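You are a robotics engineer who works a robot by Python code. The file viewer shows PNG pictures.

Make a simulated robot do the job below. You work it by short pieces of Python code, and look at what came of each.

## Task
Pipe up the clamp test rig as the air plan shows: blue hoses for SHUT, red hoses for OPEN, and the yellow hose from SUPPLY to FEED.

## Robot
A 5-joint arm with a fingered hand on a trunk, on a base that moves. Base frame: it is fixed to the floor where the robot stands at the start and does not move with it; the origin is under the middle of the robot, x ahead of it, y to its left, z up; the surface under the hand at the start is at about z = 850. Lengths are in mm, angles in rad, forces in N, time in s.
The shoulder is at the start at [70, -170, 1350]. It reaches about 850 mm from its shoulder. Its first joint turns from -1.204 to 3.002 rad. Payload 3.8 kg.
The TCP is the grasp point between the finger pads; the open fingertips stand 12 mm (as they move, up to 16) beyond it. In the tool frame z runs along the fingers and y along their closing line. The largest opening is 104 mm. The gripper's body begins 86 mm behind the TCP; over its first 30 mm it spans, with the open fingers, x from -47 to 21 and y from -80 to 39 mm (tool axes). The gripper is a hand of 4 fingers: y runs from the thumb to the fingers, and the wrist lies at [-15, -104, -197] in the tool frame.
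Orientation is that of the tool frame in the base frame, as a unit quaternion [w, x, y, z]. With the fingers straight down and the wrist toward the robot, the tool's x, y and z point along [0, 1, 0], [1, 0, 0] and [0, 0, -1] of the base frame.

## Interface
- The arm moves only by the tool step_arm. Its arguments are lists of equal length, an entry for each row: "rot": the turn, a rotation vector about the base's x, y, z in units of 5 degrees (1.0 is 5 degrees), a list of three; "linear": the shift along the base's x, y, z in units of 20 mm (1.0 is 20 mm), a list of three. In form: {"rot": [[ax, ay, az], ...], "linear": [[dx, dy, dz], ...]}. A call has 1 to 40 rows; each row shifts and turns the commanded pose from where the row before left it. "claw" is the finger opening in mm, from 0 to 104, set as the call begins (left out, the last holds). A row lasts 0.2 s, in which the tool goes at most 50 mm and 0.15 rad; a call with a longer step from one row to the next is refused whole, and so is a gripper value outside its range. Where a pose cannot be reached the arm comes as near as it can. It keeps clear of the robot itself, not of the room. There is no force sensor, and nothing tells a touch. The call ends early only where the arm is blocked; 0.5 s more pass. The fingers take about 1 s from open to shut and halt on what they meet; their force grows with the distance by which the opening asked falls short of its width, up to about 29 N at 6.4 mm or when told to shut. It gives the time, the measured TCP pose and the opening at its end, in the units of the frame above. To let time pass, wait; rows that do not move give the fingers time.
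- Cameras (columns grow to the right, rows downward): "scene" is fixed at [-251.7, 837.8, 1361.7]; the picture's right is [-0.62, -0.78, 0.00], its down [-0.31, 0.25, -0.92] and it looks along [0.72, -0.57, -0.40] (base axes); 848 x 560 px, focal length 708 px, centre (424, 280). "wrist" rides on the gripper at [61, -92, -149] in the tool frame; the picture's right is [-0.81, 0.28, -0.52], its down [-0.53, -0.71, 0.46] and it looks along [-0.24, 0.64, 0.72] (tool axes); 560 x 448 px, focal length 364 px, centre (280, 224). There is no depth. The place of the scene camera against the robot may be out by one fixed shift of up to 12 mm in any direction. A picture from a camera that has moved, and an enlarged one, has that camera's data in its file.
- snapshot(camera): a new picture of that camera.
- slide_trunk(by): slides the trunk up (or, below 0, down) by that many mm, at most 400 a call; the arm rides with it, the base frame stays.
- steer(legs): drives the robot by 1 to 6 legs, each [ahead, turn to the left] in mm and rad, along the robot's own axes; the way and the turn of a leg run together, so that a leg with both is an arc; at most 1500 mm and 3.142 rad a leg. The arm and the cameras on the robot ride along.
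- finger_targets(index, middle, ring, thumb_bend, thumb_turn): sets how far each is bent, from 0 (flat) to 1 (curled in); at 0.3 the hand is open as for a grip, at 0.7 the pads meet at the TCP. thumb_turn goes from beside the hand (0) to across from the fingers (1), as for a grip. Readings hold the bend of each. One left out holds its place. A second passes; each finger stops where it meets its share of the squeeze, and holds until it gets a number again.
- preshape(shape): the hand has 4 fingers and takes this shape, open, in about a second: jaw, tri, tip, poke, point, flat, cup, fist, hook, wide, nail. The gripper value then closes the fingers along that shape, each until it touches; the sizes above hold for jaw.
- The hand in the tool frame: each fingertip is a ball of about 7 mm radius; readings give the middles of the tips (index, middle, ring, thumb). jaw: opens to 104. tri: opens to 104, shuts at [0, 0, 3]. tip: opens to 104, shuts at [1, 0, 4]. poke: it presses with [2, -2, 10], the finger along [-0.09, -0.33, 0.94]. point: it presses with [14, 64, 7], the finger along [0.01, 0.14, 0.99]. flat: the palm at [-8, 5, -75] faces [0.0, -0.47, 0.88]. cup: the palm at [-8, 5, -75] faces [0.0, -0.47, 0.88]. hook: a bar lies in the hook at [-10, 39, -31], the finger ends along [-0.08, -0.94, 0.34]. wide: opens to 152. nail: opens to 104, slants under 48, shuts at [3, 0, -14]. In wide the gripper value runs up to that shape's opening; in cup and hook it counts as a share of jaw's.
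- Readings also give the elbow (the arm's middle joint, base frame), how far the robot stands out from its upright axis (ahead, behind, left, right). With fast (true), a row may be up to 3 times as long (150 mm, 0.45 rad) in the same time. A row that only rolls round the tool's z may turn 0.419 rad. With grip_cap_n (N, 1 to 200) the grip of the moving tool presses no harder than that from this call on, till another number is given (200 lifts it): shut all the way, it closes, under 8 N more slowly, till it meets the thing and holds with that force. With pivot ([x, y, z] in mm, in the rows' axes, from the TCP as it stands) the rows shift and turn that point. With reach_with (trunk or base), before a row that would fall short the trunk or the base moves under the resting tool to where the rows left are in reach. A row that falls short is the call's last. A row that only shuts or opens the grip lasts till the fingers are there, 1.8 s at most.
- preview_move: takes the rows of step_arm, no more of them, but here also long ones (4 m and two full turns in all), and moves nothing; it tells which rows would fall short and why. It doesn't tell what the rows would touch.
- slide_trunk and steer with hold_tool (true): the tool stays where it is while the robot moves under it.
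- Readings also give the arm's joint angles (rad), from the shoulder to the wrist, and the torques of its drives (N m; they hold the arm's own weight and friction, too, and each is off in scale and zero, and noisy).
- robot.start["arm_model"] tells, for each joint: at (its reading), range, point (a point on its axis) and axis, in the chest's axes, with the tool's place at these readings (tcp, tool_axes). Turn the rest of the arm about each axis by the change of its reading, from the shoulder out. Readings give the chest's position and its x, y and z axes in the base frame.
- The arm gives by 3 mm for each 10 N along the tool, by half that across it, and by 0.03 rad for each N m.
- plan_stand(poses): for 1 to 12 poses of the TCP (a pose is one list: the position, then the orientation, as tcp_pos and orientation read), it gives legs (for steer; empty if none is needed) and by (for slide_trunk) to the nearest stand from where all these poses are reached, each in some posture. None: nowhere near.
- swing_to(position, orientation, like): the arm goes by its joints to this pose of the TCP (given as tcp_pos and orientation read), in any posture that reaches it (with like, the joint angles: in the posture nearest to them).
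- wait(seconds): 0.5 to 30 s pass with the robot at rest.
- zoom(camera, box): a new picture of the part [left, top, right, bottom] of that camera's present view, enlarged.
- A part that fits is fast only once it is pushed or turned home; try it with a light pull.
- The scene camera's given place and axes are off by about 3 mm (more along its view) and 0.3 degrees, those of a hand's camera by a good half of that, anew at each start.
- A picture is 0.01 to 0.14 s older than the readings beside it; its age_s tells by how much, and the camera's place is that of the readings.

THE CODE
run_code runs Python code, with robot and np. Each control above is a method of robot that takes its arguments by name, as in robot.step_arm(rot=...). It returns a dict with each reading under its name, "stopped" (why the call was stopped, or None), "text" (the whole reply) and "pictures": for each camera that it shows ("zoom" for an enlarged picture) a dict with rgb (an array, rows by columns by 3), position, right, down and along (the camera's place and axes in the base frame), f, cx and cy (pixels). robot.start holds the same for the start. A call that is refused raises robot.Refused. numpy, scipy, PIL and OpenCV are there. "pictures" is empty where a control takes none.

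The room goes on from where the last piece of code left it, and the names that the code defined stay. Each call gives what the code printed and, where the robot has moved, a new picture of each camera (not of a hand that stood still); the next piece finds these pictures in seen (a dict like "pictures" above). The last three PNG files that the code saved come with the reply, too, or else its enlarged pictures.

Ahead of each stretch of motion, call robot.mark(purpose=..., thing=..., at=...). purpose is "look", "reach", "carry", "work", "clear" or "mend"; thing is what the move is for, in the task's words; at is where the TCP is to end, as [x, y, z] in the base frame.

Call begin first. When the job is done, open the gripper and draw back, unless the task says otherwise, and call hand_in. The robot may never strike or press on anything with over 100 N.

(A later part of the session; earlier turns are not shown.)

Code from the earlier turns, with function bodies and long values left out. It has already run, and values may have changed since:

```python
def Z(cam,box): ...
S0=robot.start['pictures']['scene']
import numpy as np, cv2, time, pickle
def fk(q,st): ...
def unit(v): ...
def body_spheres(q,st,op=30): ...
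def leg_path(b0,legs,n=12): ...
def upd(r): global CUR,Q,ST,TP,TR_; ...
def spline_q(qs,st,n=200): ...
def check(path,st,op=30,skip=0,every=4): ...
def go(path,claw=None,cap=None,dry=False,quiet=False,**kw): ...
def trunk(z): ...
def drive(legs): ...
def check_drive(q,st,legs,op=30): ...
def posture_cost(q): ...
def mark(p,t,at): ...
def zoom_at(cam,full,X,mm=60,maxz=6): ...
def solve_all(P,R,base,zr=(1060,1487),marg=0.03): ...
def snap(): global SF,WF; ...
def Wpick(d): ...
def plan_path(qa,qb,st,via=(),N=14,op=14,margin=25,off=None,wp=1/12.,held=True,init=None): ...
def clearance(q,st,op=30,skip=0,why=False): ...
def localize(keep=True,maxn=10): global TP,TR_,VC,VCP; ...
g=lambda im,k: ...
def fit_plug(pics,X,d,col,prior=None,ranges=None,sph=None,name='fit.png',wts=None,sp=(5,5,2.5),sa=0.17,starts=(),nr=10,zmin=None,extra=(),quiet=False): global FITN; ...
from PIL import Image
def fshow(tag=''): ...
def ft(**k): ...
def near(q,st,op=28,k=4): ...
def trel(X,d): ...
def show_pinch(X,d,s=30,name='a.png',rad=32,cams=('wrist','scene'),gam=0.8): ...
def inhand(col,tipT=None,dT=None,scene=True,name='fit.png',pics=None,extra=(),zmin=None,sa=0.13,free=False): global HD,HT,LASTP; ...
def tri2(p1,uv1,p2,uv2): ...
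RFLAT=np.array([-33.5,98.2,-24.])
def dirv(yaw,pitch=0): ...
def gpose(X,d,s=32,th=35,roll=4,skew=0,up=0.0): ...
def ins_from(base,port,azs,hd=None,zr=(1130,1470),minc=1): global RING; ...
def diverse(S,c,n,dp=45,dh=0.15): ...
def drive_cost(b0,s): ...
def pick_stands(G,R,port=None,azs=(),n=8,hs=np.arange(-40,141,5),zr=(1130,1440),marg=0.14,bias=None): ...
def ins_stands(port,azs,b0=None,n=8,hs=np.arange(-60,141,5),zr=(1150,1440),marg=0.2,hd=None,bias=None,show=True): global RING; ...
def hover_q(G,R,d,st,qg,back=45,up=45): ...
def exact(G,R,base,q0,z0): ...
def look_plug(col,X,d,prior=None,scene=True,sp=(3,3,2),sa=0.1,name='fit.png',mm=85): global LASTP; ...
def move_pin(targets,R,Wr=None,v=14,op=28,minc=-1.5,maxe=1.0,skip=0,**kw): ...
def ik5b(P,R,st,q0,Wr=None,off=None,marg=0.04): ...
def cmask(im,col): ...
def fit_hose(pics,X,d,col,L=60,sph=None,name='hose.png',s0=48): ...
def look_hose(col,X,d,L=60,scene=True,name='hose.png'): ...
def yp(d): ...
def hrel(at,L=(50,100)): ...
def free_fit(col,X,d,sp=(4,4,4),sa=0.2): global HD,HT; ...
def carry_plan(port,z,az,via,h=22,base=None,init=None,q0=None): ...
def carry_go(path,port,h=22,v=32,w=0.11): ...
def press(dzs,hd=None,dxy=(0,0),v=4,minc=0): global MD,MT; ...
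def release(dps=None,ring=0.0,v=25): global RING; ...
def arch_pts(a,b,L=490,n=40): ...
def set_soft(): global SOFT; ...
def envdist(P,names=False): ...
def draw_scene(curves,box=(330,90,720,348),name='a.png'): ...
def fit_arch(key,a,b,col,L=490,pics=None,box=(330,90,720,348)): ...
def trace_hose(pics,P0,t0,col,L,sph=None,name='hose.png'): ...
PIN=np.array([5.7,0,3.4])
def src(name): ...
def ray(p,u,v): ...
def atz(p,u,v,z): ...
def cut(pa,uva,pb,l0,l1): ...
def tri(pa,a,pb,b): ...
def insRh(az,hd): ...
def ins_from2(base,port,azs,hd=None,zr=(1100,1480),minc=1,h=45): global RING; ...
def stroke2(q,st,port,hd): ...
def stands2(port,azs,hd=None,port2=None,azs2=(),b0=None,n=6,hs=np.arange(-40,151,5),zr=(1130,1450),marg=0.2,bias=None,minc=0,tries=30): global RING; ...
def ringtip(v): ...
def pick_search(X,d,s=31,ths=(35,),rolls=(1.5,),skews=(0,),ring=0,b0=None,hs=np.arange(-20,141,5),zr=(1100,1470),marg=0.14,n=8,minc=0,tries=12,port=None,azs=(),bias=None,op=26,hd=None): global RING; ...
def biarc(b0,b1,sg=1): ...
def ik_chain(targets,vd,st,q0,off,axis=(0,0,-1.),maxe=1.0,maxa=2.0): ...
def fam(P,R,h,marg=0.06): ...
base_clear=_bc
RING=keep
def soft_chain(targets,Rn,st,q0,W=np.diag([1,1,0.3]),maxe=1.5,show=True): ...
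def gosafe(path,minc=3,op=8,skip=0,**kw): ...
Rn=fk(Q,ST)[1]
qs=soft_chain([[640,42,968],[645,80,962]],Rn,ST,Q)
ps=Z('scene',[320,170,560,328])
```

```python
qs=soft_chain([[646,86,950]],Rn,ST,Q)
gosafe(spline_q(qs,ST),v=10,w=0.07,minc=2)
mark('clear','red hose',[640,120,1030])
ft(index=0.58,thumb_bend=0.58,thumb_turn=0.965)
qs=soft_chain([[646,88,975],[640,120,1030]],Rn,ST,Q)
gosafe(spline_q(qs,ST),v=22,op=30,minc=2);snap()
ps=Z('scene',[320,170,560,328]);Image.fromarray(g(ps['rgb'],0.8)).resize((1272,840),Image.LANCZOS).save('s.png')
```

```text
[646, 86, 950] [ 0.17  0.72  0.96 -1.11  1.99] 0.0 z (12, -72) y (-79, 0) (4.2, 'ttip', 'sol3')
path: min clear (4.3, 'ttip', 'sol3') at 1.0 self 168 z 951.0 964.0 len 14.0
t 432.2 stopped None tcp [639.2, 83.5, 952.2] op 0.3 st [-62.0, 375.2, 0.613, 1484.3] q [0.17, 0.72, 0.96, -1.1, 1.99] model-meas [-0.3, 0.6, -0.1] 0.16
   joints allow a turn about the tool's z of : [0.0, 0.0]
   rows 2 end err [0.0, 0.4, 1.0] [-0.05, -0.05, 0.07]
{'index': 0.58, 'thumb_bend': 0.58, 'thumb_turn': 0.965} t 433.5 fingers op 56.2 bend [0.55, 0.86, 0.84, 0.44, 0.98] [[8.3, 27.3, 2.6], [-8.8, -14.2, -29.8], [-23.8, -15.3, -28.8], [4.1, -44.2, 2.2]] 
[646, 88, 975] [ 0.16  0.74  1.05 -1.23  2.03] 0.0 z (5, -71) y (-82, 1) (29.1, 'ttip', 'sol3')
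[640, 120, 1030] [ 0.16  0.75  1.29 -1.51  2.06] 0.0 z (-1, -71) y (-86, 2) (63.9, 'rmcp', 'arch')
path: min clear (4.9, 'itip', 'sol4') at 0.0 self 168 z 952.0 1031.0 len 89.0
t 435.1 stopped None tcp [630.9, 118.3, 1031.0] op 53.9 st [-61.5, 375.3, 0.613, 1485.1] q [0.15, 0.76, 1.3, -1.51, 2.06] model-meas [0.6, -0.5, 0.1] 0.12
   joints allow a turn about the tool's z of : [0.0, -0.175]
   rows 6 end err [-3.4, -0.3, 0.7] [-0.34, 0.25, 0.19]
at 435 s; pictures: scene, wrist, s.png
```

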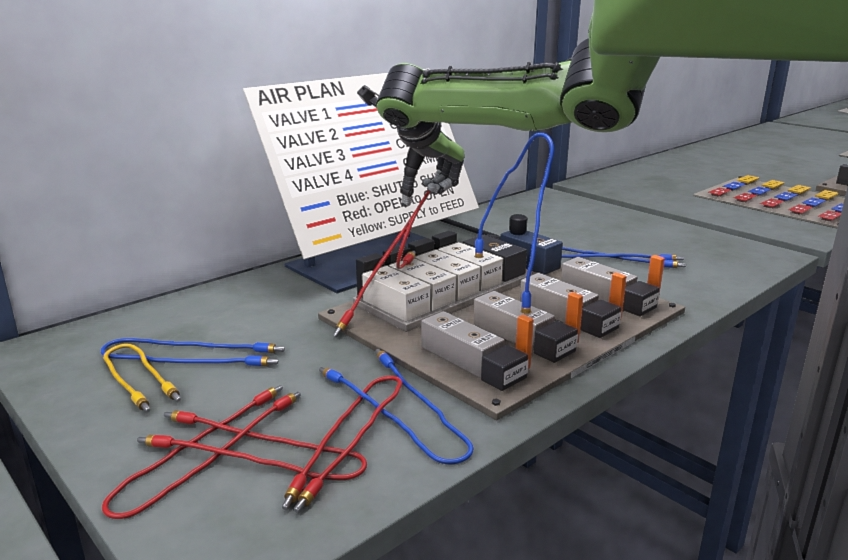

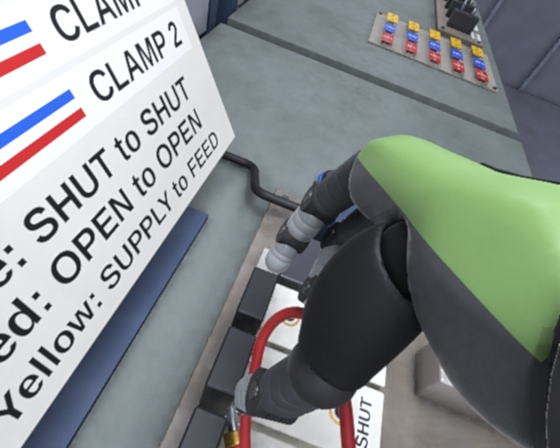

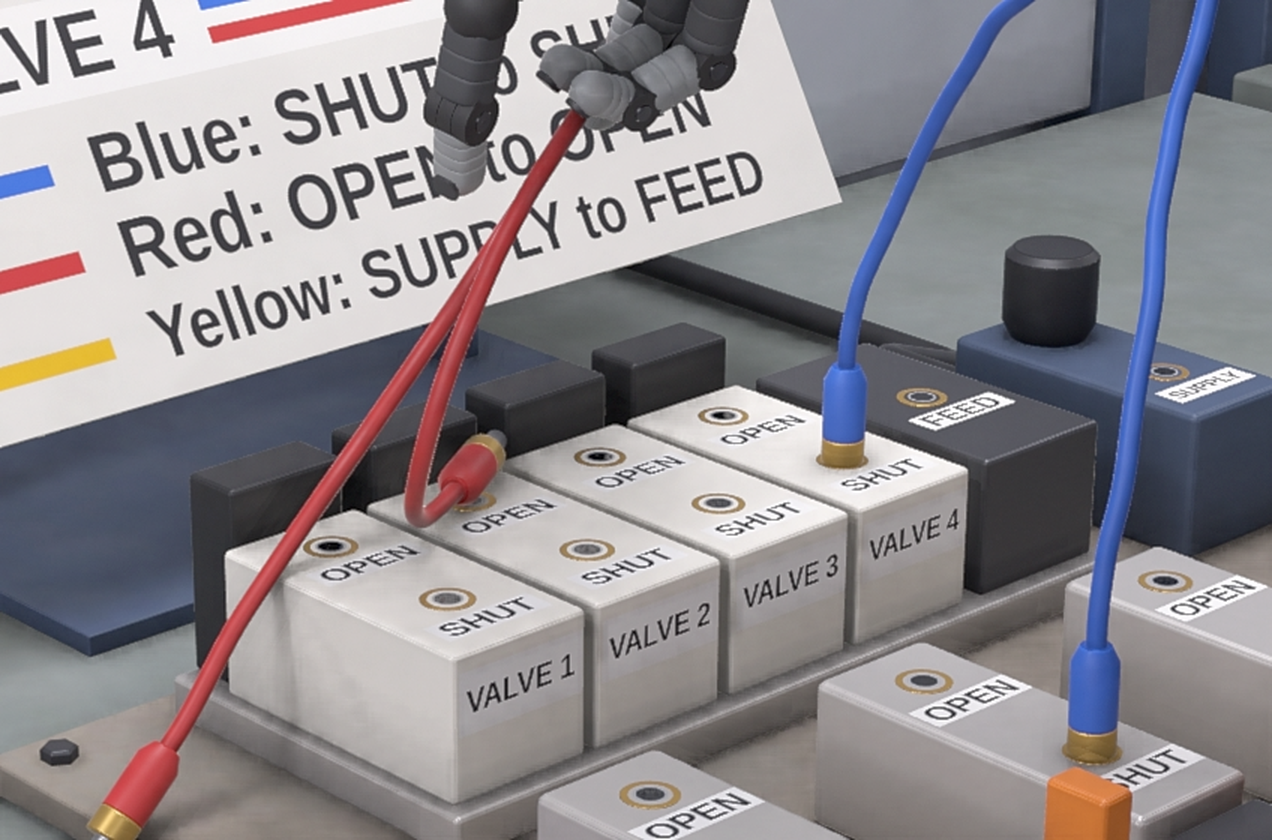

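```python
qs=soft_chain([[640,118,1075],[625,170,1130]],Rn,ST,Q)
gosafe(spline_q(qs,ST),v=22,op=50,minc=2);snap()
ps=Z('scene',[300,170,560,342]);Image.fromarray(g(ps['rgb'],0.8)).resize((1272,840),Image.LANCZOS).save('s.png')
```

```text
[640, 118, 1075] [ 0.21  0.79  1.36 -1.69  2.08] 0.0 z (-11, -71) y (-91, 3) (86.3, 'rpip', 'arch')
[625, 170, 1130] [ 0.24  0.78  1.59 -1.91  2.04] 0.0 z (-6, -71) y (-89, 2) (126.0, 'fa', 'arch')
path: min clear (62.0, 'rmcp', 'arch') at 0.0 self 175 z 1031.0 1131.0 len 124.0
t 437.2 stopped None tcp [619.3, 169.0, 1131.2] op 53.9 st [-61.7, 375.4, 0.613, 1485.1] q [0.24, 0.78, 1.59, -1.91, 2.04] model-meas [-0.2, 0.8, 1.0] 0.12
   joints allow a turn about the tool's z of : [0.0, -0.349]
   rows 8 end err [1.3, -1.4, -0.1] [0.08, -0.48, -0.2]
at 437 s; pictures: scene, wrist, s.png
```

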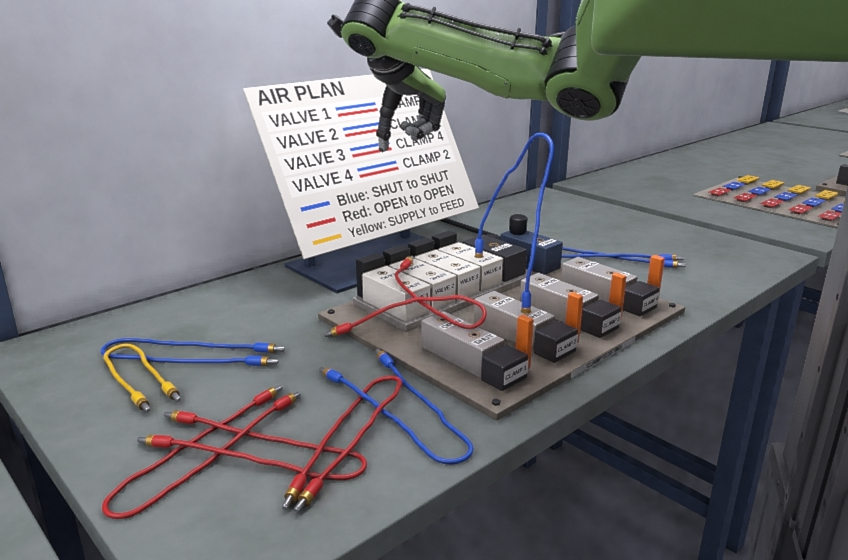

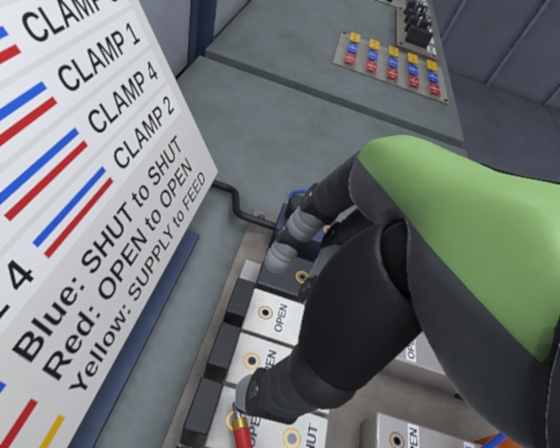

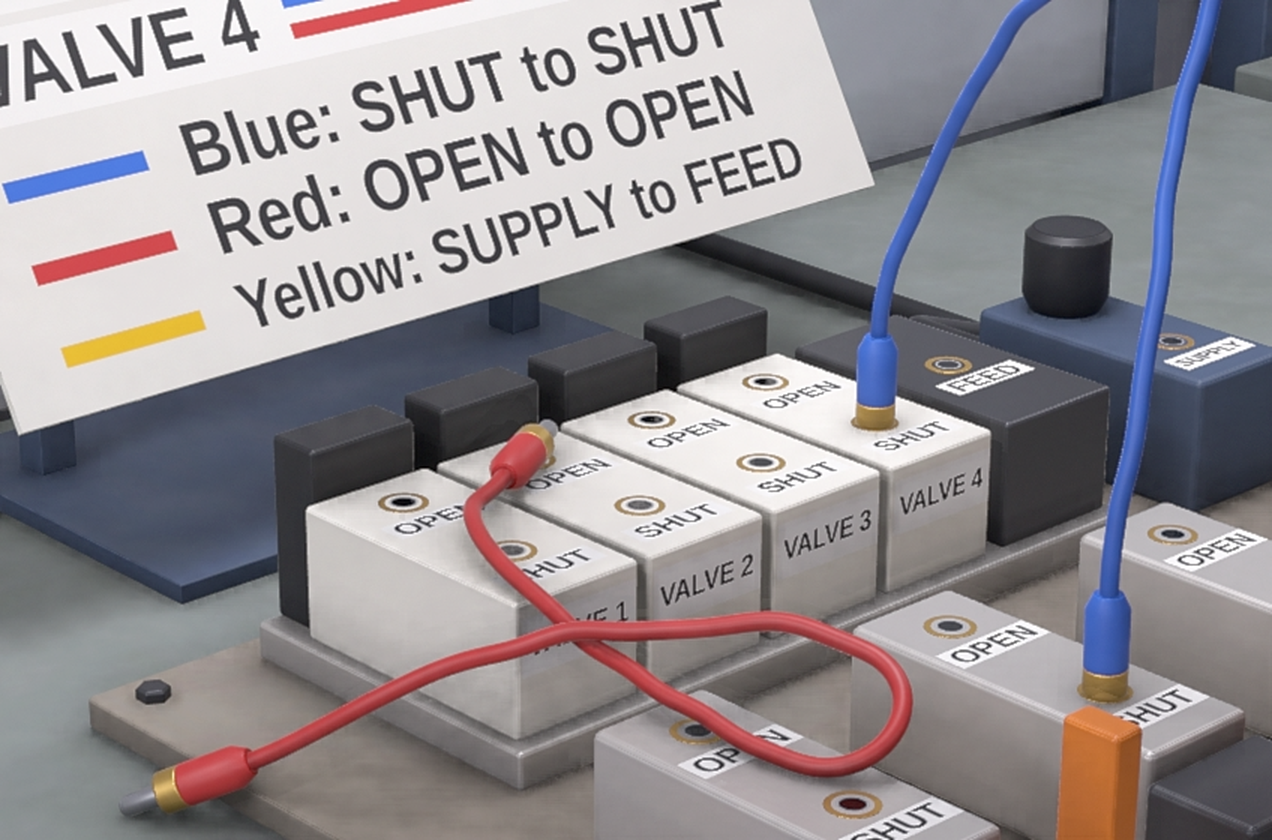

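```python
ks=ps['rgb'].shape[1]/1272
tp=atz(ps,122*ks,805*ks,854.5);print(tp.round(1))
best=None
for yw in (30,45,60,75):
    X,d=fit_plug([zoom_at('scene',S0,tp,90)],tp,dirv(yw,-18),'red',lambda X,d:[(X[2]-854.3)/0.4*3],None,None,'fit.png',sp=(2,2,0.5),sa=0.08)
XR2,dR2=fit_plug([zoom_at('scene',S0,tp+[-10,-15,8],90)],tp,dirv(50,-18),'red',lambda X,d:[(X[2]-854.3)/0.4*3],None,None,'fit.png',sp=(2,2,0.5),sa=0.15)
print((XR2-dR2*58).round(1))
```

```text
[592.2 345.1 854.5]
fit n [53] err 0.14 tip [591.0, 345.7, 854.3] yaw 43.3 pitch -24.4
fit n [55] err 0.13 tip [590.9, 345.7, 854.3] yaw 43.3 pitch -24.4
fit n [54] err 0.15 tip [591.0, 345.7, 854.3] yaw 43.3 pitch -24.4
fit n [56] err 0.14 tip [591.0, 345.7, 854.3] yaw 43.3 pitch -24.4
fit n [54] err 0.15 tip [591.0, 345.9, 854.3] yaw 44.1 pitch -24.1
[553.  309.1 878. ]
at 437 s; pictures: fit.png
```

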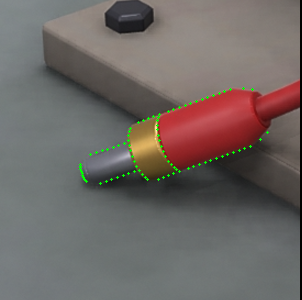

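```python
code='''
def hand_clear(G,R,ring,op=20,k=3):
    """clearance of the hand alone at a pose"""
    global RING
    keep=RING;RING=ringtip(ring) if ring>0 else RFLAT
    t,R0,_,_=fk(Q,ST);P,r=body_spheres(Q,ST,op);RING=keep
    m=np.linalg.norm(P-t,axis=1)<260;L=(P[m]-t)@R0;W=G-R@PIN+L@R.T;d=envdist(W)-r[m]
    return d,L
'''
open('lib55.py','w').write(code);exec(code)
out=[]
for s in (31,57):
  for th in (20,30,40,48):
    for ro in (0,10,20,30,40):
      for sk in (-20,-10,0,10,20):
        G,R=gpose(XR2,dR2,s,th,ro,sk);d,L=hand_clear(G,R,0.6,14 if s>50 else 20);i=d.argmin();out.append((round(d[i],1),s,th,ro,sk,L[i].round().tolist()))
for s in (31,57):
  for th in (20,30,40,48): print(sorted([o for o in out if o[1]==s and o[2]==th],reverse=True)[:3])
X0=atz(ps,556*ks,428*ks,931);XR1,dR1=look_plug('red',X0,dirv(-55,0),lambda X,d:[((X-d*22)[2]-931.4)/0.7*3],sp=(2,2,1),sa=0.12,mm=110)
```

```text
[(np.float64(2.0), 31, 20, 20, 10, [6.0, -17.0, 3.0]), (np.float64(1.9), 31, 20, 30, -10, [6.0, -17.0, 3.0]), (np.float64(1.8), 31, 20, 30, -20, [6.0, 17.0, 4.0])]
[(np.float64(2.0), 31, 30, 30, -10, [6.0, -17.0, 3.0]), (np.float64(1.9), 31, 30, 20, 0, [6.0, 17.0, 4.0]), (np.float64(1.8), 31, 30, 30, -20, [6.0, 17.0, 4.0])]
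[(np.float64(1.6), 31, 40, 30, -20, [-29.0, 15.0, -2.0]), (np.float64(1.4), 31, 40, 40, -20, [6.0, -17.0, 3.0]), (np.float64(1.1), 31, 40, 30, -10, [-29.0, 15.0, -2.0])]
[(np.float64(1.5), 31, 48, 40, -20, [6.0, -17.0, 3.0]), (np.float64(-0.1), 31, 48, 40, -10, [6.0, -17.0, 3.0]), (np.float64(-2.4), 31, 48, 40, 0, [-138.0, -34.0, -209.0])]
[(np.float64(6.0), 57, 20, 0, 20, [6.0, -14.0, 3.0]), (np.float64(4.8), 57, 20, 20, -20, [6.0, -14.0, 3.0]), (np.float64(4.3), 57, 20, 10, 10, [6.0, -14.0, 3.0])]
[(np.float64(3.9), 57, 30, 10, 20, [6.0, -14.0, 3.0]), (np.float64(3.1), 57, 30, 20, -20, [-29.0, 37.0, -37.0]), (np.float64(3.0), 57, 30, 30, -20, [6.0, -14.0, 3.0])]
[(np.float64(2.8), 57, 40, 30, -20, [-29.0, 37.0, -37.0]), (np.float64(2.0), 57, 40, 10, 20, [-29.0, 37.0, -37.0]), (np.float64(1.7), 57, 40, 20, 20, [6.0, -14.0, 3.0])]
[(np.float64(1.3), 57, 48, 40, -20, [6.0, -14.0, 3.0]), (np.float64(-0.0), 57, 48, 40, -10, [6.0, -14.0, 3.0]), (np.float64(-1.1), 57, 48, 10, 20, [-29.0, 37.0, -37.0])]
fit n [11, 36] err 0.2 tip [609.3, 161.4, 932.4] yaw -57.4 pitch 0.7
  theta 21.2 side 58.5 {'i': [-25.2, 5.0, 197.7], 'm': [20.5, 7.4, 223.8], 'r': [28.0, 19.3, 218.4], 't': [36.5, -22.0, 194.6]} op 53.9
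at 437 s; pictures: fit.png
```

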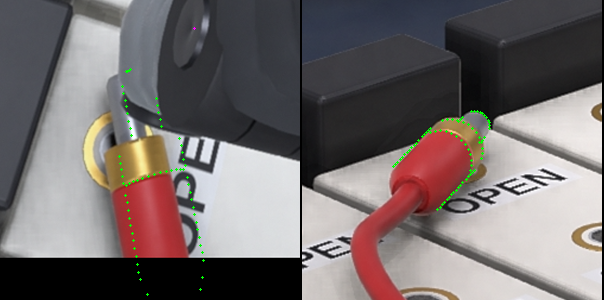

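```python
r=pick_search(XR2,dR2,57,ths=(28,36),rolls=(8,16),skews=(10,18),ring=0.57,minc=1,n=8,tries=14,port='C2O',azs=(-60,-75,-90),op=14,b0=np.array([-150,390,0.55,1300]))
for a in r: print('      V4O',[(z_,round(z),round(o[0][0])) for z_,z,q,o in ins_from2(a[4][:3],'V4O',(-70,-80,-90,-100))])
print('here',[(th,ro,sk,[(round(z),q.round(2).tolist()) for q,z in solve_all((lambda g_:g_[0]-g_[1]@PIN)(gpose(XR2,dR2,57,th,ro,sk)),gpose(XR2,dR2,57,th,ro,sk)[1],ST,(1100,1487),0.08)]) for th,ro,sk in ((30,10,10),(30,10,20),(36,16,15))])
```

```text
0 1.38 th/roll/skew (28, 16, 10) [-203.57, 374.3, 0.96, 1251.31] [0.0, 0.97, 1.5, -1.62, 1.77] [[-150.93, -1.21], [0.0, 1.56]] (3.9, 'rpip', 'V1') []
1 1.41 th/roll/skew (28, 16, 10) [-244.28, 408.01, 0.87, 1166.82] [0.25, 1.0, 1.45, -1.63, 1.51] [[-206.25, -1.58], [0.0, 1.84]] (3.9, 'rpip', 'V1') []
2 1.43 th/roll/skew (28, 16, 18) [-161.32, 394.04, 1.05, 1314.0] [-0.25, 0.96, 1.5, -1.64, 2.12] [[-112.96, -1.6], [0.0, 2.03]] (7.2, 'rpip', 'V1') []
3 1.6 th/roll/skew (28, 16, 18) [-158.81, 385.75, 1.22, 1400.69] [-0.35, 0.88, 1.2, -1.41, 2.3] [[-106.62, -1.44], [0.0, 2.05]] (7.2, 'rpip', 'V1') []
4 1.64 th/roll/skew (28, 16, 18) [-207.22, 401.66, 1.13, 1355.14] [-0.2, 0.94, 1.15, -1.39, 2.13] [[-164.52, -1.58], [0.0, 2.1]] (7.2, 'rpip', 'V1') []
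      V4O [(-100, 1374, 16)]
      V4O []
      V4O []
      V4O []
      V4O []
here [(30, 10, 10, []), (30, 10, 20, []), (36, 16, 15, [])]
at 437 s; pictures: none, as the robot has not moved
```

```python
keep=RING;RING=ringtip(0.57)
for back in (0,-60,-120):
  for dt in (0.2,0.35,0.5):
    b=leg_path(ST,[[back,dt]],4)[-1][:3];o=[]
    for th,ro,sk in ((28,16,10),(32,14,15),(36,16,18),(36,24,0)):
        G,R=gpose(XR2,dR2,57,th,ro,sk)
        o+=[((th,ro,sk),round(z),q.round(2).tolist(),clearance(q,np.r_[b,z],14,2,True)[:2]) for q,z in solve_all(G-R@PIN,R,b,(1100,1487),0.08)]
    print(back,dt,b.round(2),base_clear(*b).round(),o,'V4O',[(z_,round(z),round(o_[0][0])) for z_,z,q,o_ in ins_from2(b,'V4O',(-70,-80,-90,-100))]);RING=ringtip(0.57)
RING=keep
```

```text
0 0.2 [-61.7  375.4    0.81] 133.0 [((36, 24, 0), 1178, [-0.32, 1.12, 2.26, -1.85, 1.9], (0.5, 'rpip'))] V4O []
0 0.35 [-61.7  375.4    0.96] 130.0 [((28, 16, 10), 1275, [-0.38, 0.97, 1.99, -1.9, 2.08], (4.0, 'rpip')), ((36, 24, 0), 1258, [-0.69, 1.22, 2.12, -1.69, 2.33], (0.5, 'rpip'))] V4O []
0 0.5 [-61.7  375.4    1.11] 117.0 [((28, 16, 10), 1356, [-0.55, 0.92, 1.78, -1.69, 2.3], (4.0, 'rpip')), ((32, 14, 15), 1348, [-0.56, 0.92, 1.8, -1.72, 2.42], (3.1, 'rpip')), ((36, 16, 18), 1312, [-0.63, 1.0, 1.91, -1.81, 2.55], (3.2, 'rpip')), ((36, 24, 0), 1309, [-0.91, 1.22, 1.99, -1.58, 2.6], (0.5, 'rpip'))] V4O []
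-60 0.2 [-107.01  336.22    0.81] 192.0 [] V4O []
-60 0.35 [-103.8   333.08    0.96] 189.0 [((36, 24, 0), 1229, [-0.39, 1.11, 2.04, -1.72, 2.03], (0.5, 'rpip'))] V4O []
-60 0.5 [-100.3   330.28    1.11] 174.0 [((28, 16, 10), 1329, [-0.35, 0.91, 1.71, -1.74, 2.14], (4.0, 'rpip')), ((32, 14, 15), 1321, [-0.36, 0.92, 1.73, -1.77, 2.26], (3.1, 'rpip')), ((36, 16, 18), 1285, [-0.42, 1.0, 1.84, -1.85, 2.38], (3.2, 'rpip')), ((36, 24, 0), 1299, [-0.65, 1.13, 1.9, -1.59, 2.34], (0.5, 'rpip'))] V4O []
-120 0.2 [-152.31  297.03    0.81] 220.0 [] V4O [(-80, 1409, 3), (-90, 1375, 11), (-100, 1322, 16)]
-120 0.35 [-145.89  290.75    0.96] 227.0 [((36, 24, 0), 1172, [-0.08, 1.04, 1.96, -1.79, 1.75], (-5.8, 'fa'))] V4O []
-120 0.5 [-138.9   285.17    1.11] 232.0 [((28, 16, 10), 1279, [-0.14, 0.93, 1.66, -1.82, 1.97], (4.0, 'rpip')), ((32, 14, 15), 1270, [-0.15, 0.94, 1.69, -1.85, 2.09], (3.1, 'rpip')), ((36, 16, 18), 1233, [-0.19, 1.01, 1.79, -1.92, 2.18], (3.2, 'rpip')), ((36, 24, 0), 1273, [-0.4, 1.07, 1.81, -1.61, 2.11], (0.5, 'rpip'))] V4O [(-70, 1473, 9)]
at 437 s; pictures: none, as the robot has not moved
```

```python
code='''
def to_hover(G,R,off,via=(),zr=(1100,1487),op=24,minc=5,pick=0,margin=30,init=None):
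    """trunk to the height of the exact grasp, and the arm to a hover; the order that keeps higher is taken"""
    sol=solve_all(G-R@PIN,R,ST,zr,0.06);assert sol,'no posture'
    qg,zg=sorted(sol,key=lambda s:posture_cost(s[0])+np.abs(s[0]-Q).max()/3)[pick];st=np.r_[ST[:3],zg]
    qh,e,er=ik5b(G+off,R,st,qg,None,PIN);print('trunk',round(zg),'grasp',qg.round(2),'hover',qh.round(2),round(e,1),er.round(1),near(qg,st,op,3));assert e<2
    if zg>ST[3]-25:
        path=plan_path(Q,qh,st,via=via,op=op,held=False,margin=margin,init=init);c=check(path,st,op);assert c[0]>minc and c[1]>10
        trunk(zg);u=np.linspace(0,1,len(path))[:,None];go(path+(Q-path[0])*(1-u),v=40,w=0.13)
    else:
        path=plan_path(Q,qh,ST,via=via,op=op,held=False,margin=margin,init=init);c=check(path,ST,op)
        cz=min(clearance(qh,np.r_[ST[:3],z],op)[0] for z in np.linspace(ST[3],zg,12));print('trunk way',round(cz));assert c[0]>minc and c[1]>10 and cz>minc
        go(path,v=40,w=0.13);trunk(zg)
    return qg
'''
open('lib56.py','w').write(code);exec(code)
G,R=gpose(XR2,dR2,57,34,15,16)
mark('reach','red hose',G)
check_drive(Q,ST,[[0,0.46]]);drive([[0,0.46]])
ft(index=0.63,thumb_bend=0.63,thumb_turn=0.965,ring=0.56);RING=ringtip(0.56)
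qg=to_hover(G,R,np.array([-18,-2,52.]),op=20)
fshow()
XR2,dR2=look_plug('red',XR2,dR2,None,sp=(1.5,1.5,1),sa=0.06,mm=100)
at=look_hose('red',XR2,dR2,70)
```

```text
drive: arm clear 126 base clear 121.0 end [-61.7  375.4    1.07] tcp [ 619.  170. 1132.] [ 648.  330. 1132.] [ 640.  493. 1132.]
t 439.1 stopped None tcp [641.3, 491.3, 1130.8] op 53.9 st [-61.2, 374.9, 1.071, 1485.1] q [0.24, 0.78, 1.59, -1.91, 2.04] model-meas [-1.4, -0.0, 0.6] 0.09
{'index': 0.63, 'thumb_bend': 0.63, 'thumb_turn': 0.965, 'ring': 0.56} t 440.4 fingers op 19.0 bend [0.63, 0.86, 0.61, 0.64, 0.99] [[5.9, 16.5, 4.2], [-8.8, -14.2, -29.8], [-26.9, 21.2, -2.5], [4.6, -17.9, 3.9]] 
trunk 1312 grasp [-0.56  0.98  1.91 -1.8   2.43] hover [-0.68  1.1   2.11 -1.97  2.55] 0.0 [ 2.7  5.5 -1.8] [('rpip', 'V1', 2.6), ('ttip', 'plate', 3.1), ('rdip', 'V1', 5.9)]
path: min clear (162.0, 'fa', 'arch') at 0.44 self 178 z 1103.0 1131.0 len 219.0
trunk way 13
t 443.4 stopped None tcp [530.2, 304.1, 1103.8] op 19.2 st [-61.5, 375.2, 1.071, 1485.2] q [-0.68, 1.1, 2.11, -1.97, 2.56] model-meas [-0.2, 0.5, 1.5] 0.17
   joints allow a turn about the tool's z of : [0.0, 0.0]
   rows 13 end err [-1.1, -0.5, -0.0] [0.14, 0.02, 0.09]
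t 445.9 stopped None tcp [528.7, 305.7, 932.2] op 19.2 st [-60.5, 375.2, 1.071, 1310.2] q [-0.68, 1.1, 2.11, -1.97, 2.55] model-meas [2.4, -0.2, -0.7] 0.19
 t 445.9 fingers op 19.2 bend [0.63, 0.86, 0.56, 0.64, 0.99] [[5.9, 16.5, 4.2], [-8.8, -14.2, -29.8], [-27.0, 26.0, 0.9], [4.6, -17.9, 3.9]] 
fit n [67, 34] err 0.14 tip [595.0, 344.5, 851.7] yaw 42.4 pitch -25.3
  theta 37.5 side -16.3 {'i': [100.0, 17.4, 44.0], 'm': [122.4, -21.2, 62.0], 'r': [129.6, 18.6, 26.6], 't': [91.5, -16.0, 43.4]} op 19.2
hose obs [12, 34]
at 446 s; pictures: scene, wrist, fit.png, hose.png
```

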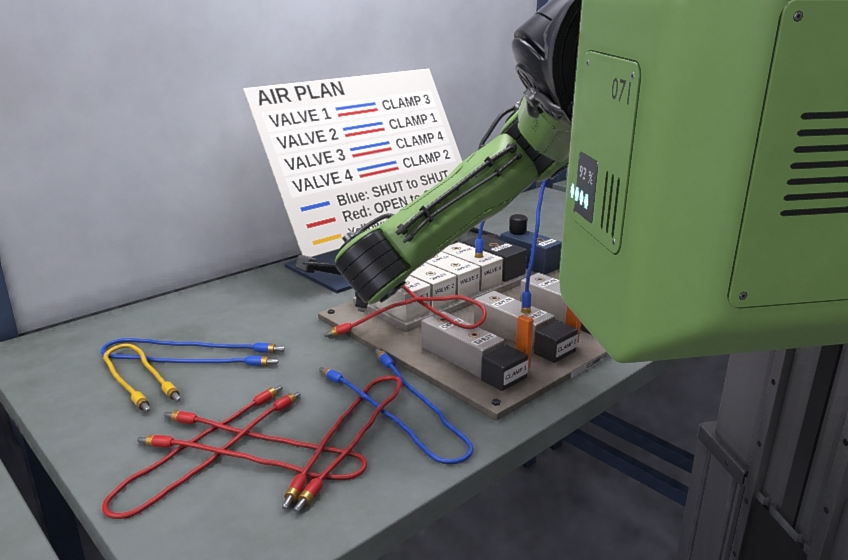

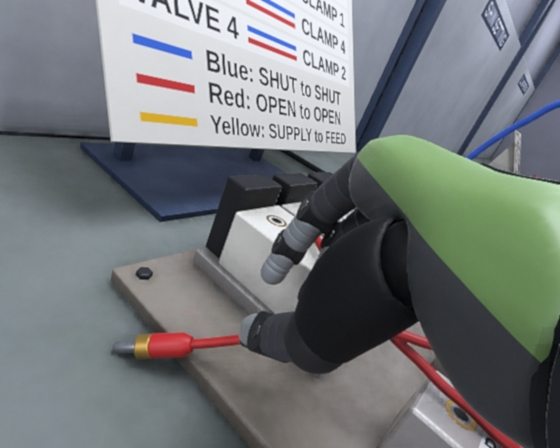

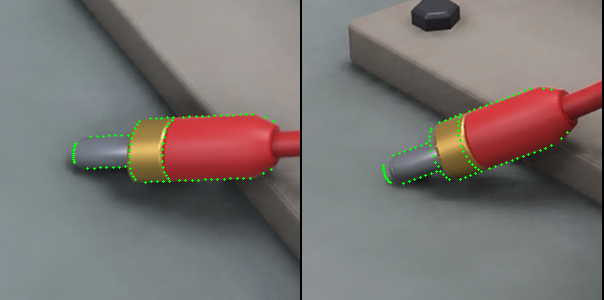

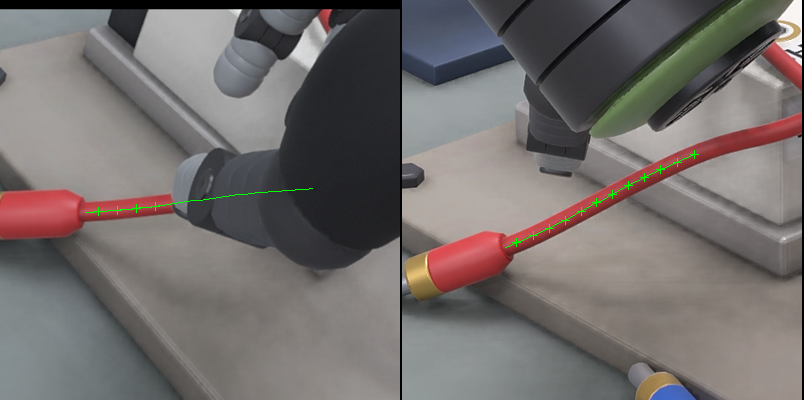

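```python
XR2,dR2=look_plug('red',XR2,dR2,lambda X,d:[(X[2]-854.2)/0.3*3],sp=(1.5,1.5,1),sa=0.04,mm=100)
at=look_hose('red',XR2,dR2,70);print(at(57),XR2-dR2*57)
G,R=gpose(XR2,dR2,57,34,15,15)
move_pin([G+[-6,2,30],G+[-2,1,13]],R,Wr=Wpick(dR2),v=16,skip=3,op=19,minc=1)
trel(XR2,dR2);show_pinch(XR2,dR2,57,rad=40)
```

```text
fit n [42, 44] err 0.15 tip [593.2, 345.9, 854.2] yaw 47.1 pitch -21.1
  theta 31.8 side -18.9 {'i': [95.0, 15.8, 50.0], 'm': [113.9, -23.1, 71.1], 'r': [126.2, 15.2, 35.4], 't': [85.1, -17.2, 49.5]} op 19.2
hose obs [11, 34]
(array([556.71, 308.55, 876.52]), array([ 0.68,  0.51, -0.53])) [557.03 306.94 874.7 ]
end err 0.1 [-1.7  2.5 -0.2] [('rpip', 'V1', -3.9), ('rdip', 'V1', 1.5), ('rtip', 'V1', 9.5)]
path: min clear (-4.7, 'rpip', 'V1') at 0.94 self 227 z 888.0 931.0 len 51.0
Traceback (most recent call last):
  File "code264", line 4, in <module>
    move_pin([G+[-6,2,30],G+[-2,1,13]],R,Wr=Wpick(dR2),v=16,skip=3,op=19,minc=1)
    ~~~~~~~~^^^^^^^^^^^^^^^^^^^^^^^^^^^^^^^^^^^^^^^^^^^^^^^^^^^^^^^^^^^^^^^^^^^^
RuntimeError: bad plan, not moved
at 446 s; pictures: fit.png, hose.png
```

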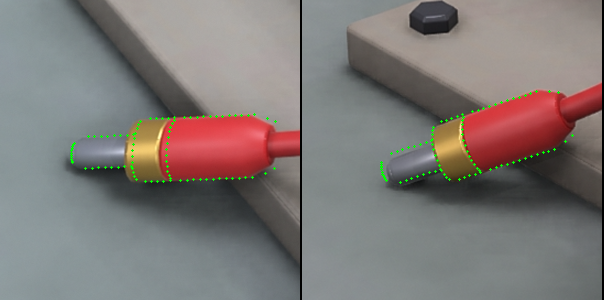

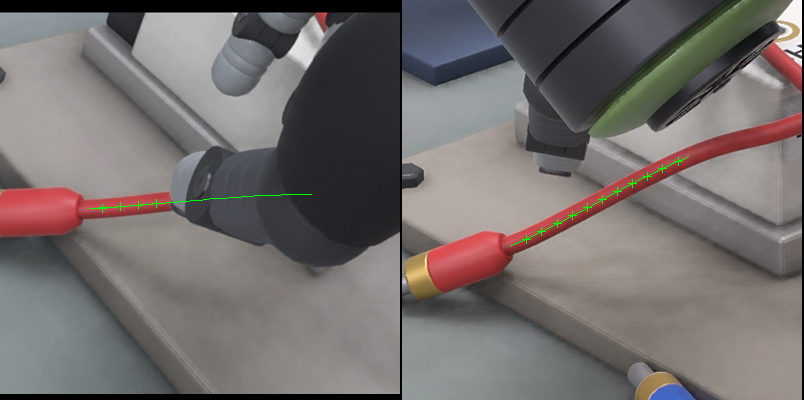

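```python
XR2=np.array([591.5,345.7,854.3]);dR2=dirv(43,-24.7)
G,R=gpose(XR2,dR2,57,33,17,16);print(G.round(1))
qs=[Q]
for P in (G+[-7,4,30],G+[-3,2.5,13],G):
    q,e,er=ik5b(P,R,ST,qs[-1],Wpick(dR2),PIN);qs.append(q);print(round(e,1),er.round(1),near(q,ST,19,3));assert e<0.5
gosafe(spline_q(qs[:3],ST),minc=0.5,op=19,v=16,acc=6,v1=4)
trel(XR2,dR2);show_pinch(XR2,dR2,57,rad=40)
```

```text
[553.6 310.4 878.1]
0.1 [-1.   2.9  0. ] [('rdip', 'V1', 11.8), ('rtip', 'V1', 18.6), ('rpip', 'V1', 21.9)]
0.0 [ 0.1 -0.2  0. ] [('rdip', 'V1', 10.2), ('rpip', 'V1', 10.9), ('ttip', 'plate', 16.2)]
0.1 [ 0.5 -2.1  0.2] [('ttip', 'plate', 3.6), ('rpip', 'V1', 5.5), ('rdip', 'V1', 7.6)]
path: min clear (10.2, 'rdip', 'V1') at 1.0 self 213 z 893.0 931.0 len 42.0
t 447.7 stopped None tcp [545.3, 310.2, 891.7] op 19.2 st [-60.3, 375.1, 1.071, 1310.3] q [-0.53, 0.98, 1.94, -1.89, 2.39] model-meas [0.3, -1.0, 0.2] 0.14
   joints allow a turn about the tool's z of : [0.0, 0.0]
   rows 6 end err [2.7, 0.1, -2.1] [0.27, -0.14, -0.23]
  theta 33.0 side -16.1 {'i': [66.0, 15.3, 10.6], 'm': [87.1, -22.7, 31.1], 'r': [96.8, 16.3, -4.6], 't': [57.6, -18.0, 10.2]} op 19.2
at 448 s; pictures: scene, wrist, a.png
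```

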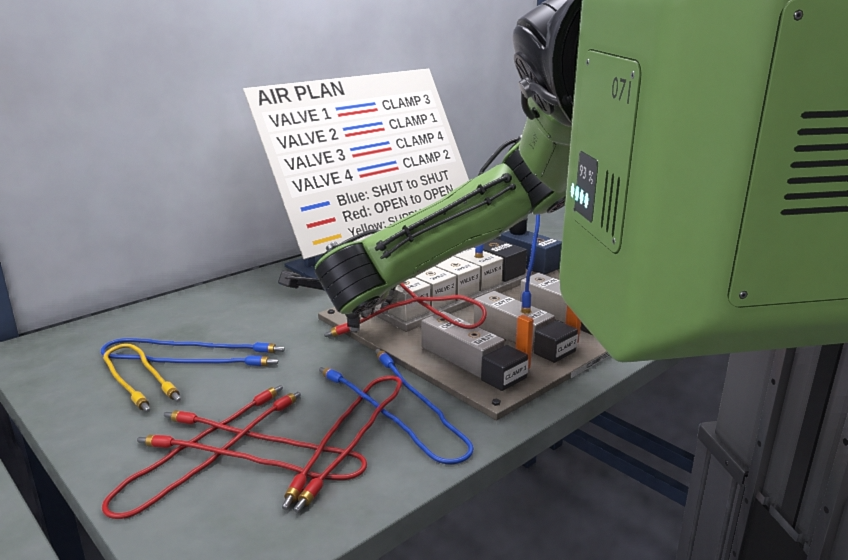

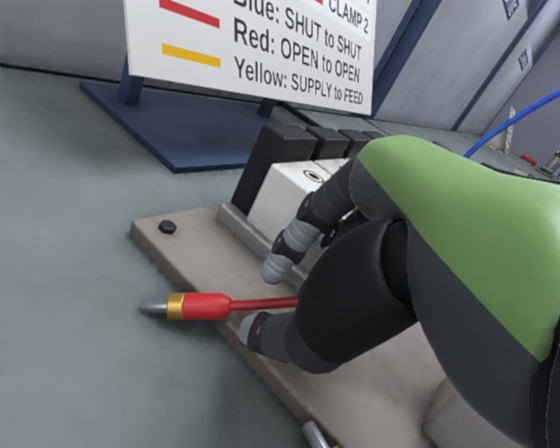

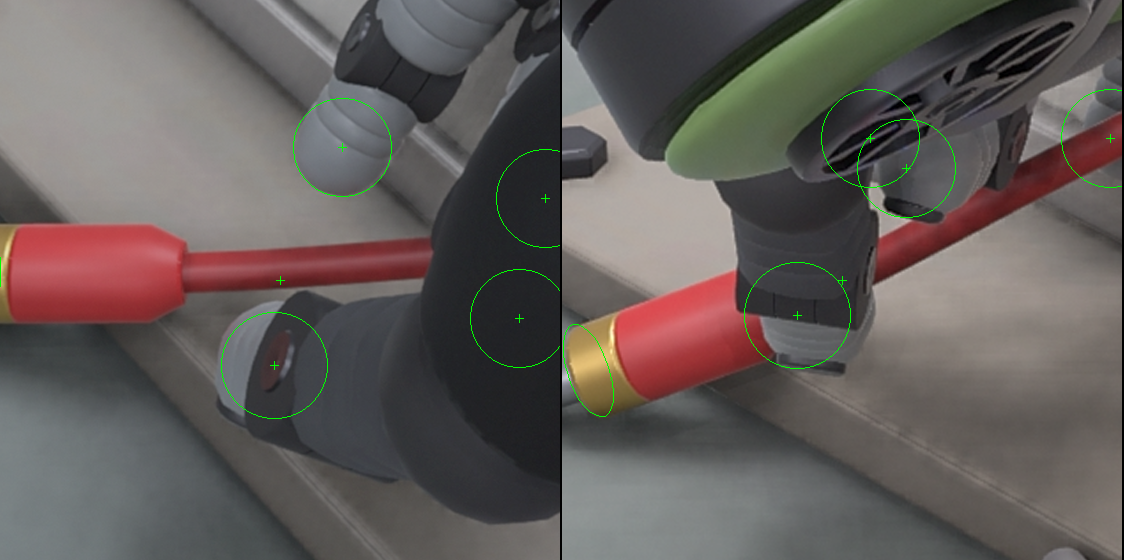

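```python
Xw,dw=look_plug('red',XR2,dR2,lambda X,d:[np.degrees(np.arcsin(d[2]))+24.7,(X[2]-854.3)/2.0*3],scene=False,sp=(1.5,1.5,1.5),sa=0.04,mm=100)
Xb,db=look_plug('red',XR2,dR2,None,sp=(1.5,1.5,1.5),sa=0.04,mm=100)
```

```text
fit n [52] err 0.18 tip [594.6, 346.8, 853.3] yaw 42.2 pitch -25.2
  theta 33.8 side -15.6 {'i': [69.1, 14.6, 9.9], 'm': [90.8, -23.4, 30.0], 'r': [99.7, 15.9, -5.7], 't': [61.0, -18.9, 9.4]} op 19.2
fit n [62, 27] err 0.12 tip [596.0, 345.0, 851.0] yaw 42.0 pitch -25.5
  theta 34.1 side -15.5 {'i': [70.0, 13.2, 12.2], 'm': [91.8, -24.7, 32.1], 'r': [100.5, 14.6, -3.5], 't': [62.0, -20.3, 11.7]} op 19.2
at 448 s; pictures: fit.png
```

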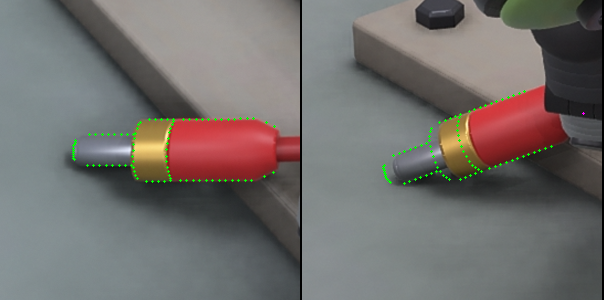

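```python
XR2=(Xw+Xb)/2;dR2=unit(dw+db)
G,R=gpose(XR2,dR2,57.5,33,17,16)
move_pin([G],TR_,Wr=Wpick(dR2),v=8,skip=3,op=19,minc=-1)
trel(XR2,dR2);show_pinch(XR2,dR2,57,rad=34)
```

```text
end err 0.1 [ 0.4 -1.8  0.1] [('ttip', 'plate', 2.4), ('rpip', 'V1', 5.0), ('rdip', 'V1', 7.2)]
path: min clear (5.0, 'rpip', 'V1') at 1.0 self 209 z 879.0 892.0 len 14.0
t 448.6 stopped None tcp [549.9, 307.6, 878.9] op 19.2 st [-60.2, 375.2, 1.071, 1310.3] q [-0.51, 0.96, 1.89, -1.85, 2.34] model-meas [1.4, -0.1, 0.2] 0.09
   joints allow a turn about the tool's z of : [0.0, 0.0]
   rows 3 end err [-1.3, -0.5, -0.1] [-0.01, 0.07, 0.24]
  theta 32.3 side -14.7 {'i': [62.3, 15.5, -1.0], 'm': [84.1, -21.9, 19.9], 'r': [93.3, 17.2, -15.8], 't': [54.8, -18.1, -1.5]} op 19.2
at 449 s; pictures: scene, wrist, a.png
```

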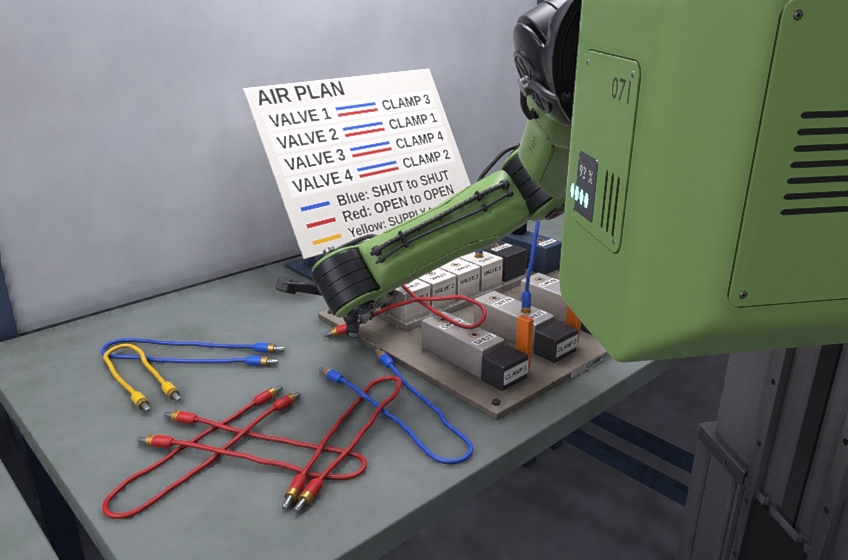

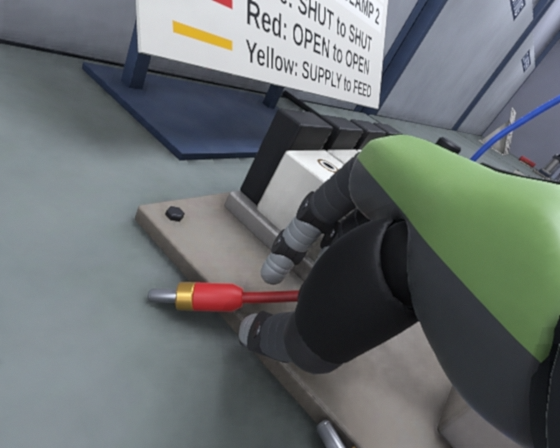

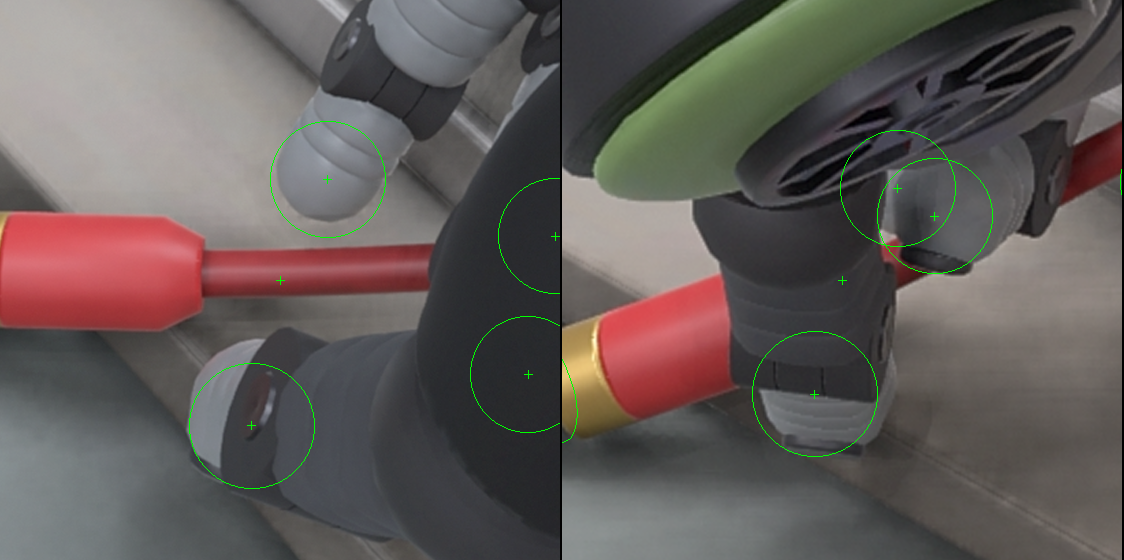

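```python
ft(index=0.695,thumb_bend=0.705,thumb_turn=0.965);upd(robot.wait(seconds=0.5));fshow()
HT=TR_.T@(XR2-TP);HD=TR_.T@dR2
X,d=inhand('red');show_pinch(X,d,57,rad=40)
```

```text
{'index': 0.695, 'thumb_bend': 0.705, 'thumb_turn': 0.965} t 449.5 fingers op 5.4 bend [0.67, 0.86, 0.56, 0.7, 0.99] [[5.5, 10.0, 4.6], [-8.8, -14.2, -29.8], [-27.0, 26.0, 0.9], [3.8, -11.2, 3.7]] 
 t 450.4 fingers op 5.4 bend [0.67, 0.86, 0.56, 0.7, 0.99] [[5.5, 10.0, 4.6], [-8.8, -14.2, -29.8], [-27.0, 26.0, 0.9], [3.8, -11.2, 3.7]] 
t 450.4 n [60, 47] tip [596.1, 343.1, 851.2] yaw/pitch 42 -24.2 | theta 31.3 side -14.1 op 5.4 s/y/deep {'i': [60.1, 7.7, -1.8], 'm': [83.4, -22.9, -23.9], 'r': [92.8, 16.0, 12.0], 't': [56.8, -13.3, -1.8]}
at 451 s; pictures: scene, wrist, fit.png, a.png
```

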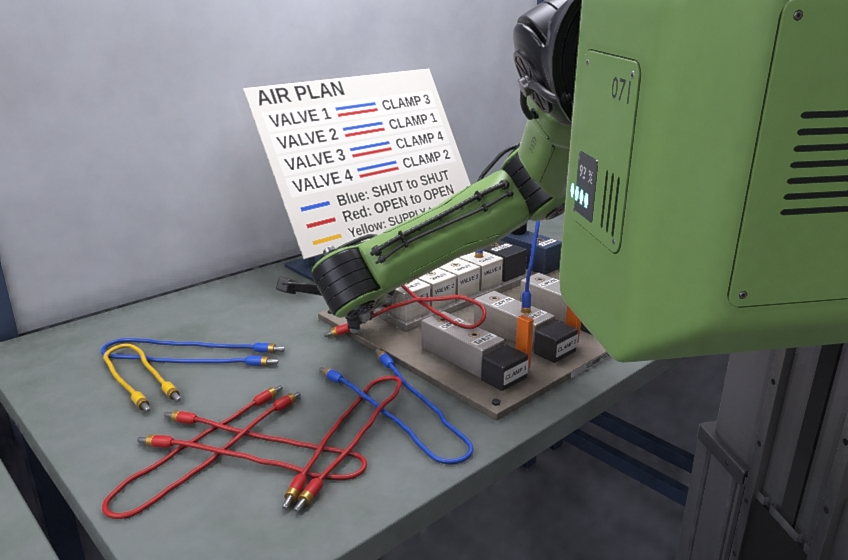

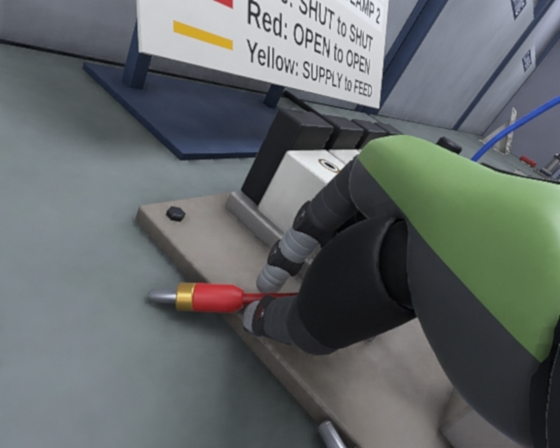

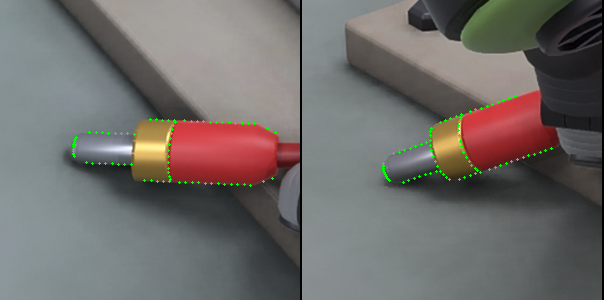

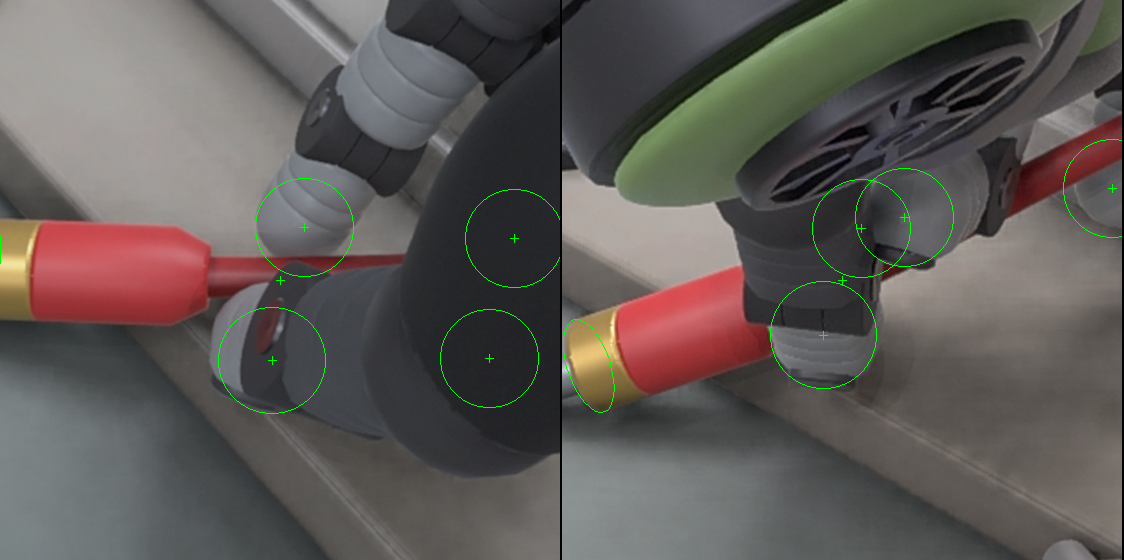

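```python
ft(index=0.703,thumb_bend=0.712,ring=0.79);upd(robot.wait(seconds=0.7));fshow()
RING=np.array(CUR['fingertips'][2])
X,d=inhand('red');show_pinch(X,d,57,rad=50)
```

```text
{'index': 0.703, 'thumb_bend': 0.712, 'ring': 0.79} t 452.0 fingers op 3.6 bend [0.67, 0.87, 0.77, 0.7, 0.99] [[6.4, 8.9, 5.4], [-9.6, -14.5, -31.9], [-26.0, -6.0, -13.4], [3.5, -9.9, 3.6]] 
 t 453.1 fingers op 3.6 bend [0.67, 0.87, 0.77, 0.7, 0.99] [[6.4, 8.9, 5.4], [-9.6, -14.5, -31.9], [-25.8, -6.8, -13.5], [3.5, -9.9, 3.6]] 
t 453.1 n [58, 53] tip [598.4, 341.6, 852.9] yaw/pitch 39 -22.4 | theta 30.3 side -11.3 op 3.6 s/y/deep {'i': [58.2, 6.7, -1.8], 'm': [85.7, -22.7, -25.8], 'r': [91.8, -16.0, -1.7], 't': [57.9, -12.4, -1.8]}
at 453 s; pictures: scene, wrist, fit.png, a.png
```

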